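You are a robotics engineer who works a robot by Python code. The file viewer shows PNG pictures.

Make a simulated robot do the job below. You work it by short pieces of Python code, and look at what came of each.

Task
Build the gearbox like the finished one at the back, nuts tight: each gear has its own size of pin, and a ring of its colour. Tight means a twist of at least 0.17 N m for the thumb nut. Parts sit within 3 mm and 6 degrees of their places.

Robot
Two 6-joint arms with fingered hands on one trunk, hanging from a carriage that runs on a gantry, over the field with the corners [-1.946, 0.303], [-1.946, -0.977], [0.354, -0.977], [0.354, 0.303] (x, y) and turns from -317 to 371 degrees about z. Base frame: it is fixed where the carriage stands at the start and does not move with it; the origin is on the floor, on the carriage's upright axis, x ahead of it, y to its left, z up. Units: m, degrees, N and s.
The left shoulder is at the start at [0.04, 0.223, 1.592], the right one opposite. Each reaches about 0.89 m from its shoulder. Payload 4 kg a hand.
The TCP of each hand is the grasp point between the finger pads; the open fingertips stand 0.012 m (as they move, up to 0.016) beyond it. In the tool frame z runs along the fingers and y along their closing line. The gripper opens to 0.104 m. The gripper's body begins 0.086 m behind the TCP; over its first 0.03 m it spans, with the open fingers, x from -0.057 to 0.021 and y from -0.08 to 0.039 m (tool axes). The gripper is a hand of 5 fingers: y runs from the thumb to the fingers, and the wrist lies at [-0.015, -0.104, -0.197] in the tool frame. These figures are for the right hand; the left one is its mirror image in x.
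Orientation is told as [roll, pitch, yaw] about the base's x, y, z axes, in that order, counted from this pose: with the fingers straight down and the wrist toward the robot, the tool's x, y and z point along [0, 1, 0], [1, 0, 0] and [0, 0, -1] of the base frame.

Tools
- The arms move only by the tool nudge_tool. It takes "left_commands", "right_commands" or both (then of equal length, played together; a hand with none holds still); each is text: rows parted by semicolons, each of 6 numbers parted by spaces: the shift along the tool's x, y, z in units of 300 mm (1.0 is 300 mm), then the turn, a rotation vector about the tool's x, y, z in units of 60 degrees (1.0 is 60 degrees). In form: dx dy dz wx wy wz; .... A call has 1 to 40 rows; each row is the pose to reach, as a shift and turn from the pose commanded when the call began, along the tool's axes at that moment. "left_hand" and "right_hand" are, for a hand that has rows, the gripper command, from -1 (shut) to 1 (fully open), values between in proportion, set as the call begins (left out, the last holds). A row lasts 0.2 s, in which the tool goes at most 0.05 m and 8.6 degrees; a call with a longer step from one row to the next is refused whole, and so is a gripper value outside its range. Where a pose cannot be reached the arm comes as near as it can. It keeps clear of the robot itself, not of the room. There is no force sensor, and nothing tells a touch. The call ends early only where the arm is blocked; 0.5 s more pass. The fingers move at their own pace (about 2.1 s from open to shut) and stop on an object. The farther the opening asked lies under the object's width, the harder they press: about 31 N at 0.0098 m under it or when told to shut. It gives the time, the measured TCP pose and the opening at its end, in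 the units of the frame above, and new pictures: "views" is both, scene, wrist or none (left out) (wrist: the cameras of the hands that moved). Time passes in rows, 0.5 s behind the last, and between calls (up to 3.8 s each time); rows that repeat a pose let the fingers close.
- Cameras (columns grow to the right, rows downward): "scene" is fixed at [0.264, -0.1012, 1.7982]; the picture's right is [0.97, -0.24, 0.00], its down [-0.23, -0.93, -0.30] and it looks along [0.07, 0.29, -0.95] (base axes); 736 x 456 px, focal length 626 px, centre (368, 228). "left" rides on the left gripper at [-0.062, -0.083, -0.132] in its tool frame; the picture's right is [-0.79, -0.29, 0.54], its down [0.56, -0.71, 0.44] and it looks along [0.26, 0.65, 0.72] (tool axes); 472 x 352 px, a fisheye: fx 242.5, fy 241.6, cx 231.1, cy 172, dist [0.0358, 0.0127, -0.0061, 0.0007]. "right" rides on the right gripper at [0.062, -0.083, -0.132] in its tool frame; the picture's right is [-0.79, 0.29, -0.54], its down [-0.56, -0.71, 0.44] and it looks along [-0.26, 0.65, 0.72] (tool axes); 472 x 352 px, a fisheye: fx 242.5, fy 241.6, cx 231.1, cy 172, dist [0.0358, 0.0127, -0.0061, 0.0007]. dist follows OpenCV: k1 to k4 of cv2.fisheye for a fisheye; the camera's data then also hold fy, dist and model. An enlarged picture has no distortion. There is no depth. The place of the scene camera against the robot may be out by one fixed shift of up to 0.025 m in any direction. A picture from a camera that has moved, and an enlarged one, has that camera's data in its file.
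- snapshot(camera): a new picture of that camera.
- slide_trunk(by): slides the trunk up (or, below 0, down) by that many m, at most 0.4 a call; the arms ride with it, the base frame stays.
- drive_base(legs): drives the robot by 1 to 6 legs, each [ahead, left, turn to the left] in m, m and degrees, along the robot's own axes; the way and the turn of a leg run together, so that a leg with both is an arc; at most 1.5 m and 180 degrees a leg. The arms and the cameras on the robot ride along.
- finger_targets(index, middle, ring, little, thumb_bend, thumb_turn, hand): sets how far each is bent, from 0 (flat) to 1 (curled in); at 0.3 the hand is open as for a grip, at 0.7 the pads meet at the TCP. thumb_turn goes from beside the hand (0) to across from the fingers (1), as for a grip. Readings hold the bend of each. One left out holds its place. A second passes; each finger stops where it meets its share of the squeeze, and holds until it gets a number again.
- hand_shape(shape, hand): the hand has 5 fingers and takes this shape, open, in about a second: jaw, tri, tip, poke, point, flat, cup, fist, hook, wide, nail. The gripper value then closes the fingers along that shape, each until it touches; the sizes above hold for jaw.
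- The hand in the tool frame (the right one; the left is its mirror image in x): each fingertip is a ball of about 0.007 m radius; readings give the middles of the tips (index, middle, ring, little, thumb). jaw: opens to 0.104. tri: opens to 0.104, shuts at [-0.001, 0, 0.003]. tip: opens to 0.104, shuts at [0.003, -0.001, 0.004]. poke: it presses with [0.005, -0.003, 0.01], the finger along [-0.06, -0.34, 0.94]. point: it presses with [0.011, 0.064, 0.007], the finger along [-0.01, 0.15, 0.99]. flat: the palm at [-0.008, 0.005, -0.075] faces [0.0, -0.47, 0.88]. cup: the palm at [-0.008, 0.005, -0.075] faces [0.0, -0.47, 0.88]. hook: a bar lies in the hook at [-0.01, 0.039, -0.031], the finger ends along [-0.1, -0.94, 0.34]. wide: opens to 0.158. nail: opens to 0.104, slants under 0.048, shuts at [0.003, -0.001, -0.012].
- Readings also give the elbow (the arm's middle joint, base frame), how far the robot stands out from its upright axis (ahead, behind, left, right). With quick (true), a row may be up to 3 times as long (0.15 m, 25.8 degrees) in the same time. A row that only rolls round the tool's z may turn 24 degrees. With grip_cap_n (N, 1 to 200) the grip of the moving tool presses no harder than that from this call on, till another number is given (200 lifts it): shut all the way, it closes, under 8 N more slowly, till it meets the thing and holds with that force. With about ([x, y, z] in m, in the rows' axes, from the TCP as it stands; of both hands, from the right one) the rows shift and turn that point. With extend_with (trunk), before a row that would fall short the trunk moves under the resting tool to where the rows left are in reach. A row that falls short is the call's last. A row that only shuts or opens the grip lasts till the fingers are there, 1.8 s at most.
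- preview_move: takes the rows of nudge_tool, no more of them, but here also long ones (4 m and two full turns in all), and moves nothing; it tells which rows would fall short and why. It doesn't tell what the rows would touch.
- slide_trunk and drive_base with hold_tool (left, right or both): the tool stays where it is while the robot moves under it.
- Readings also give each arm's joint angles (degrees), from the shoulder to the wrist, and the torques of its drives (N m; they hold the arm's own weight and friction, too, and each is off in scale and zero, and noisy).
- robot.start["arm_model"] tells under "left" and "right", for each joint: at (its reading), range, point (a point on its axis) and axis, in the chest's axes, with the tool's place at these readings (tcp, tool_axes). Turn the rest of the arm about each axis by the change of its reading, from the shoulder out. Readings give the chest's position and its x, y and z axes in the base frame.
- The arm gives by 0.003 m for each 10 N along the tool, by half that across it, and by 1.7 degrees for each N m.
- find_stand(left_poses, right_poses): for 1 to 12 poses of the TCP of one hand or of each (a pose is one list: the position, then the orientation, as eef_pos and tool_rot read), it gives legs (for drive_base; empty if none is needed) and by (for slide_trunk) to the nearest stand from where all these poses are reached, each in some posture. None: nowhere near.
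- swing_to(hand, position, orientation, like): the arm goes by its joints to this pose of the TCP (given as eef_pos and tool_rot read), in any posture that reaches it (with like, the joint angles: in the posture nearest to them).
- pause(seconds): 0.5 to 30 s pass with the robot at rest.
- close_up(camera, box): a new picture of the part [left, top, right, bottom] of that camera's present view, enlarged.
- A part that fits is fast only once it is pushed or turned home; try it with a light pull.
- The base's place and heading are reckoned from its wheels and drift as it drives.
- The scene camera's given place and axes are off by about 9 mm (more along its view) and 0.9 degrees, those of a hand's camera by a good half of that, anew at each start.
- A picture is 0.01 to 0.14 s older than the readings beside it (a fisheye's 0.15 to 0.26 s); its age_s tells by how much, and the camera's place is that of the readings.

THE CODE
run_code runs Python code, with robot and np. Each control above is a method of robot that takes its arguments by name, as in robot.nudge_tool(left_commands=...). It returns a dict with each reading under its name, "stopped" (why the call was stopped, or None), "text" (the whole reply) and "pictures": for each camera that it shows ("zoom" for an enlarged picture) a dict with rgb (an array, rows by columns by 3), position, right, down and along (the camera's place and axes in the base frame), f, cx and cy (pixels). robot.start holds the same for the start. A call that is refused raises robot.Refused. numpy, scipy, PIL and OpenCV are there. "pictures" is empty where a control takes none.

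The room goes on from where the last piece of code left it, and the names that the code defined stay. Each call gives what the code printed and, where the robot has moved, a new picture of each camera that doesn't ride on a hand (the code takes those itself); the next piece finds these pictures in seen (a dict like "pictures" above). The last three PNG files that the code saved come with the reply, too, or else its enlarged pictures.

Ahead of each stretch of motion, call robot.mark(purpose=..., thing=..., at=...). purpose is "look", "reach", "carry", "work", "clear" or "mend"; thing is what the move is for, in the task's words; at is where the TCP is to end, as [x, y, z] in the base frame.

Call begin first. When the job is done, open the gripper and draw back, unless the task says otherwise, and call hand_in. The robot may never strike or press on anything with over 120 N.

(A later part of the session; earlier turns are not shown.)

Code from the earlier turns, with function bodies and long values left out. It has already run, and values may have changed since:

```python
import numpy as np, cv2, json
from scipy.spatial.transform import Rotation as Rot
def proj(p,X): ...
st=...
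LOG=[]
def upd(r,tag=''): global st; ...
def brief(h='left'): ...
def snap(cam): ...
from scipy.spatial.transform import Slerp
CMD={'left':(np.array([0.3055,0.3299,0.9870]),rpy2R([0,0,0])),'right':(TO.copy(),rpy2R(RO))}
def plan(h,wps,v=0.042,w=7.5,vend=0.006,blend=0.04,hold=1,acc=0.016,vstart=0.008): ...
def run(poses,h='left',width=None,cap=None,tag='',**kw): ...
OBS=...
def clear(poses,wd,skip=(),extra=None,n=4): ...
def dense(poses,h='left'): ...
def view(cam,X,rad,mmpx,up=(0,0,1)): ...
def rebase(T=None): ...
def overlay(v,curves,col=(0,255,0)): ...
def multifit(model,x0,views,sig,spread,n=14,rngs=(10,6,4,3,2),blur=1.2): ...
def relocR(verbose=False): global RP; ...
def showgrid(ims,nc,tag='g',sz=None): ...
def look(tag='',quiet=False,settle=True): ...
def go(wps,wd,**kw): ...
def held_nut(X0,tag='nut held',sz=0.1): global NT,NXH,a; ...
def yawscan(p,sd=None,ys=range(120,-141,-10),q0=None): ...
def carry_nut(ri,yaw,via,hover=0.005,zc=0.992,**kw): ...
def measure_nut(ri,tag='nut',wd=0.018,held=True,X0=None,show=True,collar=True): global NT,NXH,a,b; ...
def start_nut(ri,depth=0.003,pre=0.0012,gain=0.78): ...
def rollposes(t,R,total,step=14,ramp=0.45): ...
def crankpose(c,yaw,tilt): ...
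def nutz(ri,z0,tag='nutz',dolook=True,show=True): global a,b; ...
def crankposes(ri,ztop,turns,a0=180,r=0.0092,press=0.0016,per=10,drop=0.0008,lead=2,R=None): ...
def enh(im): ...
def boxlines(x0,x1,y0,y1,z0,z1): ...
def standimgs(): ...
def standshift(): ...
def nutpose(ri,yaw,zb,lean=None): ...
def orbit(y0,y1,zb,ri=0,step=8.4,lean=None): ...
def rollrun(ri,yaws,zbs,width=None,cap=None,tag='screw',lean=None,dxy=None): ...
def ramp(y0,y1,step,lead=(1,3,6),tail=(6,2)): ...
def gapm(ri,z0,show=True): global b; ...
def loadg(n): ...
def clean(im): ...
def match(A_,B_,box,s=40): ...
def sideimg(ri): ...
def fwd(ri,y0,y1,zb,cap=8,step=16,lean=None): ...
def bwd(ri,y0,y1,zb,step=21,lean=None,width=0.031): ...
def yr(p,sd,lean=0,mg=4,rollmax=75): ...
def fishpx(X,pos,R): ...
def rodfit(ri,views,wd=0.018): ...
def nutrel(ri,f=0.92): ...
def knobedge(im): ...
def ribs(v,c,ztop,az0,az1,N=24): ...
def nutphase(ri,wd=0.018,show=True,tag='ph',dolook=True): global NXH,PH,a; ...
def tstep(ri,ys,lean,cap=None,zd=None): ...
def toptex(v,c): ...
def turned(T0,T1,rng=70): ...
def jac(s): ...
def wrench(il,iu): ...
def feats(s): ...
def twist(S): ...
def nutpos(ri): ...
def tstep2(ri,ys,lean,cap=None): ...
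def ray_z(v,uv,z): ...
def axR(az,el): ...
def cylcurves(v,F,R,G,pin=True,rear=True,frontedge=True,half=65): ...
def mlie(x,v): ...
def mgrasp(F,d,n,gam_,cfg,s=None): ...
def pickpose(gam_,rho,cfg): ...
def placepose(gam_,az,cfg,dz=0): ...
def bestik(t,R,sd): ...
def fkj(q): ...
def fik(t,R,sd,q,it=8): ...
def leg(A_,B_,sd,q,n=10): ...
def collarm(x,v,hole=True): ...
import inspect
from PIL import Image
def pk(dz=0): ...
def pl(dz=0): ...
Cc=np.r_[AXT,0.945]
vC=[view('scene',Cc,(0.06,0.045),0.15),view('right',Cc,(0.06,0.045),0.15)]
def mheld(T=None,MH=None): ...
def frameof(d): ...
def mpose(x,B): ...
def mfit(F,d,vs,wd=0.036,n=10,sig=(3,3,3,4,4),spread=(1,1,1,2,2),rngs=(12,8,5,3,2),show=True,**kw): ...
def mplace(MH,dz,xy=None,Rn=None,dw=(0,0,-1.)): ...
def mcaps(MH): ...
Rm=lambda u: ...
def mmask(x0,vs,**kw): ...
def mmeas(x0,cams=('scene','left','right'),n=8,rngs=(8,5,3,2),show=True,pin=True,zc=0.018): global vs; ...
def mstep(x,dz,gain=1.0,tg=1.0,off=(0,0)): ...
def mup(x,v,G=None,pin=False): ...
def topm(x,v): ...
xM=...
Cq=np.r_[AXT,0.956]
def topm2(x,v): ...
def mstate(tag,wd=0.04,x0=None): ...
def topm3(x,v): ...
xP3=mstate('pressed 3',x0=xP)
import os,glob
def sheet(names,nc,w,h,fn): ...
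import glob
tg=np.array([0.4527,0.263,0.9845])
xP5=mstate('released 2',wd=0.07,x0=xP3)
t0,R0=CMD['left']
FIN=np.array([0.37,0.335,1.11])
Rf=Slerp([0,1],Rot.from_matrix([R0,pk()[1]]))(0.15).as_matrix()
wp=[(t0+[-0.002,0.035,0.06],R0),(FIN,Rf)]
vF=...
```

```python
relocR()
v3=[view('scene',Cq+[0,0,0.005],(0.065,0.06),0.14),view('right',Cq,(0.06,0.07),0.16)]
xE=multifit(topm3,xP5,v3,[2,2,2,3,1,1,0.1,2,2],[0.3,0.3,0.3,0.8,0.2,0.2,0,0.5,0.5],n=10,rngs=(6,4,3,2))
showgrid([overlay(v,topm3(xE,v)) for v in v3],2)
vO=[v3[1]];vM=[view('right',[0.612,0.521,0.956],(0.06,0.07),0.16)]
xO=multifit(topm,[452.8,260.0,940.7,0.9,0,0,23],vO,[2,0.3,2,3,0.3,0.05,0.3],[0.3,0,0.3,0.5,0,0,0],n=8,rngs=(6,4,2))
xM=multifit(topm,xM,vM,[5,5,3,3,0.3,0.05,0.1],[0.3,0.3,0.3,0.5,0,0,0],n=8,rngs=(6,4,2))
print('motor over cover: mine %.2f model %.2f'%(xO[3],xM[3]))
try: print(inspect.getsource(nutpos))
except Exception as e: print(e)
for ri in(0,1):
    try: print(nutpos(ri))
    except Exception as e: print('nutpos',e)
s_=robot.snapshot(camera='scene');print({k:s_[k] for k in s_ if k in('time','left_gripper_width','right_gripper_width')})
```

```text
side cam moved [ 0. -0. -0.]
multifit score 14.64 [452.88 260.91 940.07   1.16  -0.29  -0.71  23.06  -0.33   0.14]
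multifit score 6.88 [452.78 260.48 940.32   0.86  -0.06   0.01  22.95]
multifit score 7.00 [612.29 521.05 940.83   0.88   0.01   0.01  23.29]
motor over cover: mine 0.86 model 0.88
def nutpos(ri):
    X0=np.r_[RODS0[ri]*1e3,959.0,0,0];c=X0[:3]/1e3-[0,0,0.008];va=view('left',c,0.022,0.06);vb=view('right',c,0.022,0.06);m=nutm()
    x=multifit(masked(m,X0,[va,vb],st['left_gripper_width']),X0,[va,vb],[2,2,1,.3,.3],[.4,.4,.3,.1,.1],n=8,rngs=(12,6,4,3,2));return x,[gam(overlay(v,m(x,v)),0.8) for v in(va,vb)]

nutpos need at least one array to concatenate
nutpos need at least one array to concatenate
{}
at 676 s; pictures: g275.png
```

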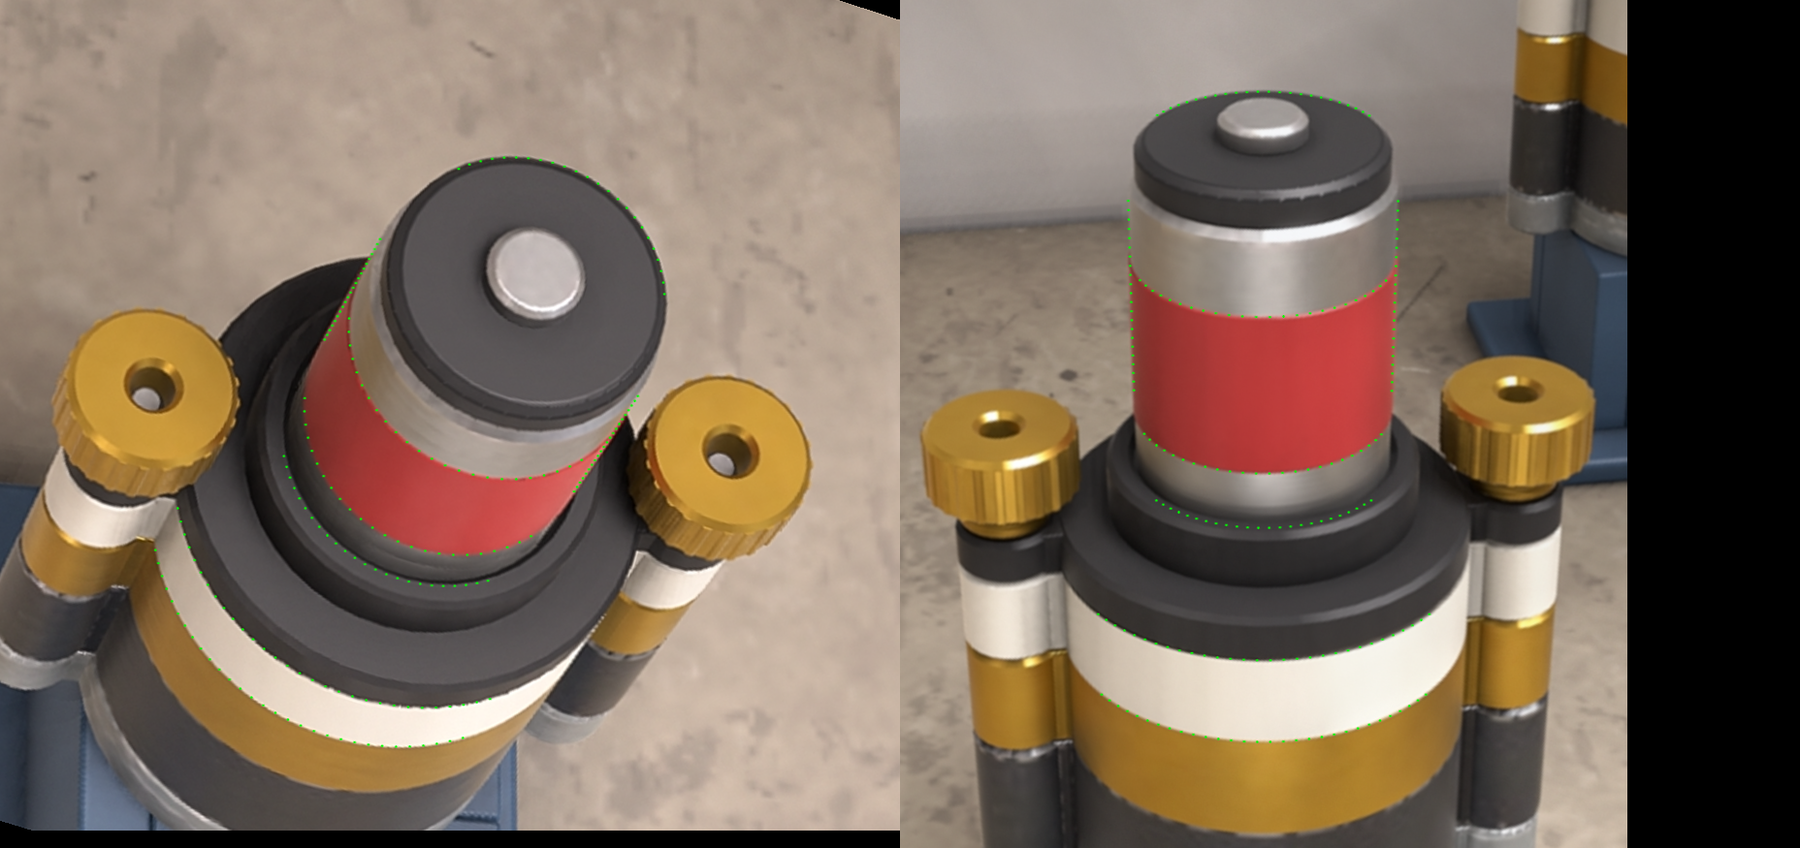

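```python
vN=[view('scene',Cc,(0.06,0.045),0.15),view('right',Cc,(0.06,0.045),0.15)]
def crop(v,X,r=95):
    u=proj(v,[X])[0];return cv2.resize(cv2.getRectSubPix(v['rgb'],(2*r,2*r),(float(u[0]),float(u[1]))),None,fx=2.2,fy=2.2,interpolation=cv2.INTER_CUBIC)
NP=[np.array([0.40985,0.26124,0.955]),np.array([0.49587,0.26008,0.955])]
showgrid([crop(v,X,100) for V in(vC,vN) for v in V for X in NP],4)
upd(robot.pause(seconds=0.5),'pause');brief();brief('right');print(st['left_bend'],st['left_joint torques'],LOG[-2][1]['left_joint torques'])
a=snap('scene')['rgb'];Image.fromarray(a).save('/tmp/final_scene.png')
```

```text
left pos [0.3702 0.3355 1.1098] rot [-62.0, -10.1, -4.0] w 0.0979 q [-6.1, 49.6, 0.0, 100.5, 117.1, -46.6, -9.5] chest [-0.0825, 0.0317, 1.4684] t 682.1
right pos [0.4722 0.0372 1.0473] rot [10.1, -18.0, 76.4] w 0.0239 q [31.4, -11.1, 0.0, 73.3, 45.1, -91.7, -61.4] chest [-0.0825, 0.0317, 1.4684] t 682.1
[0.31, 0.3, 0.95, 0.96, 0.33, 0.98] [8.2, 11.77, -0.03, 5.35, 0.39, 0.31, 0.0] [8.28, 11.37, -0.08, 5.38, 0.39, 0.32, 0.01]
at 683 s; pictures: scene, g276.png, final_scene.png
```

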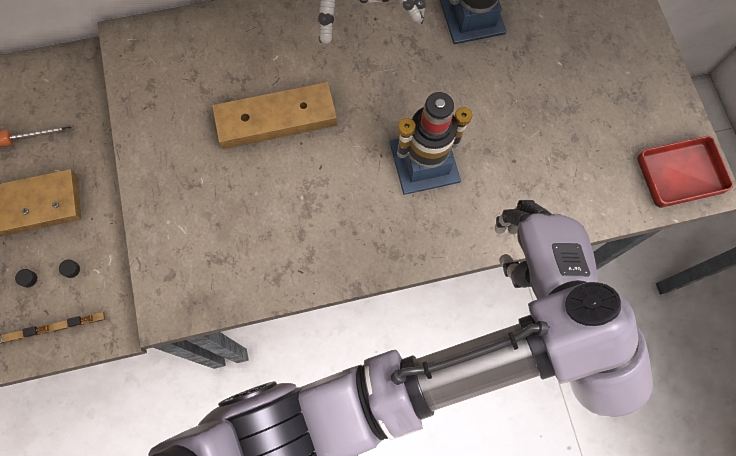

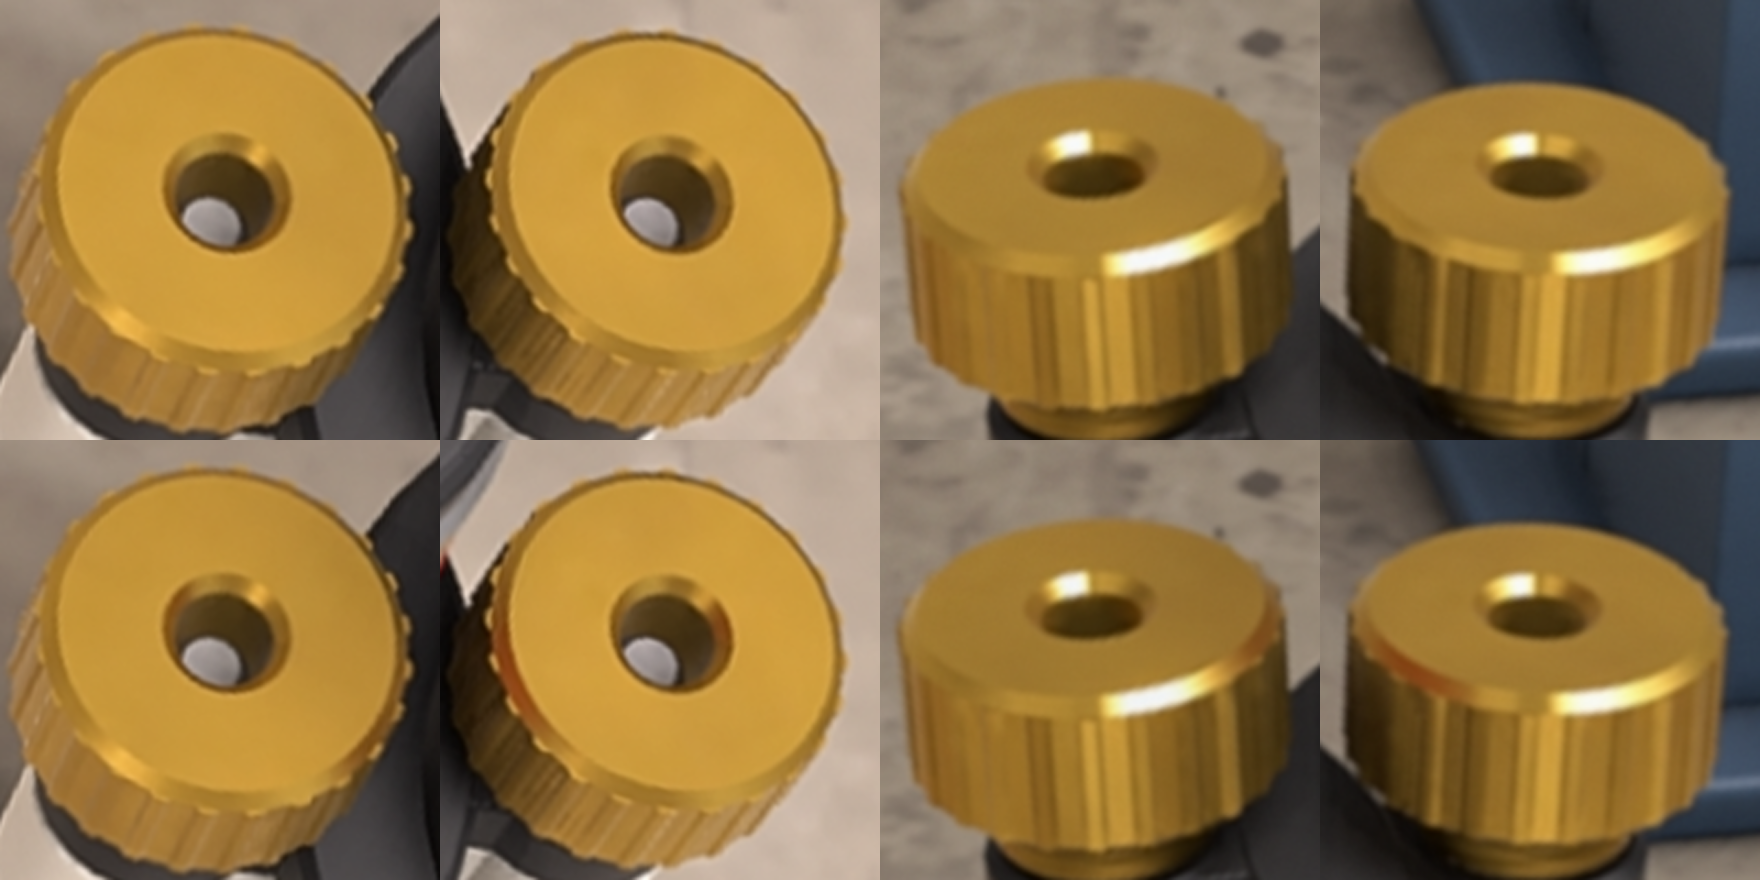

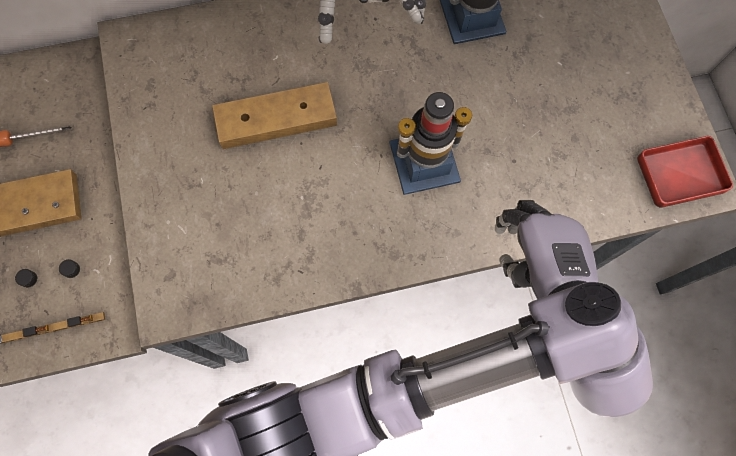

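Request:
hand_in()

```text
Handed in.
```

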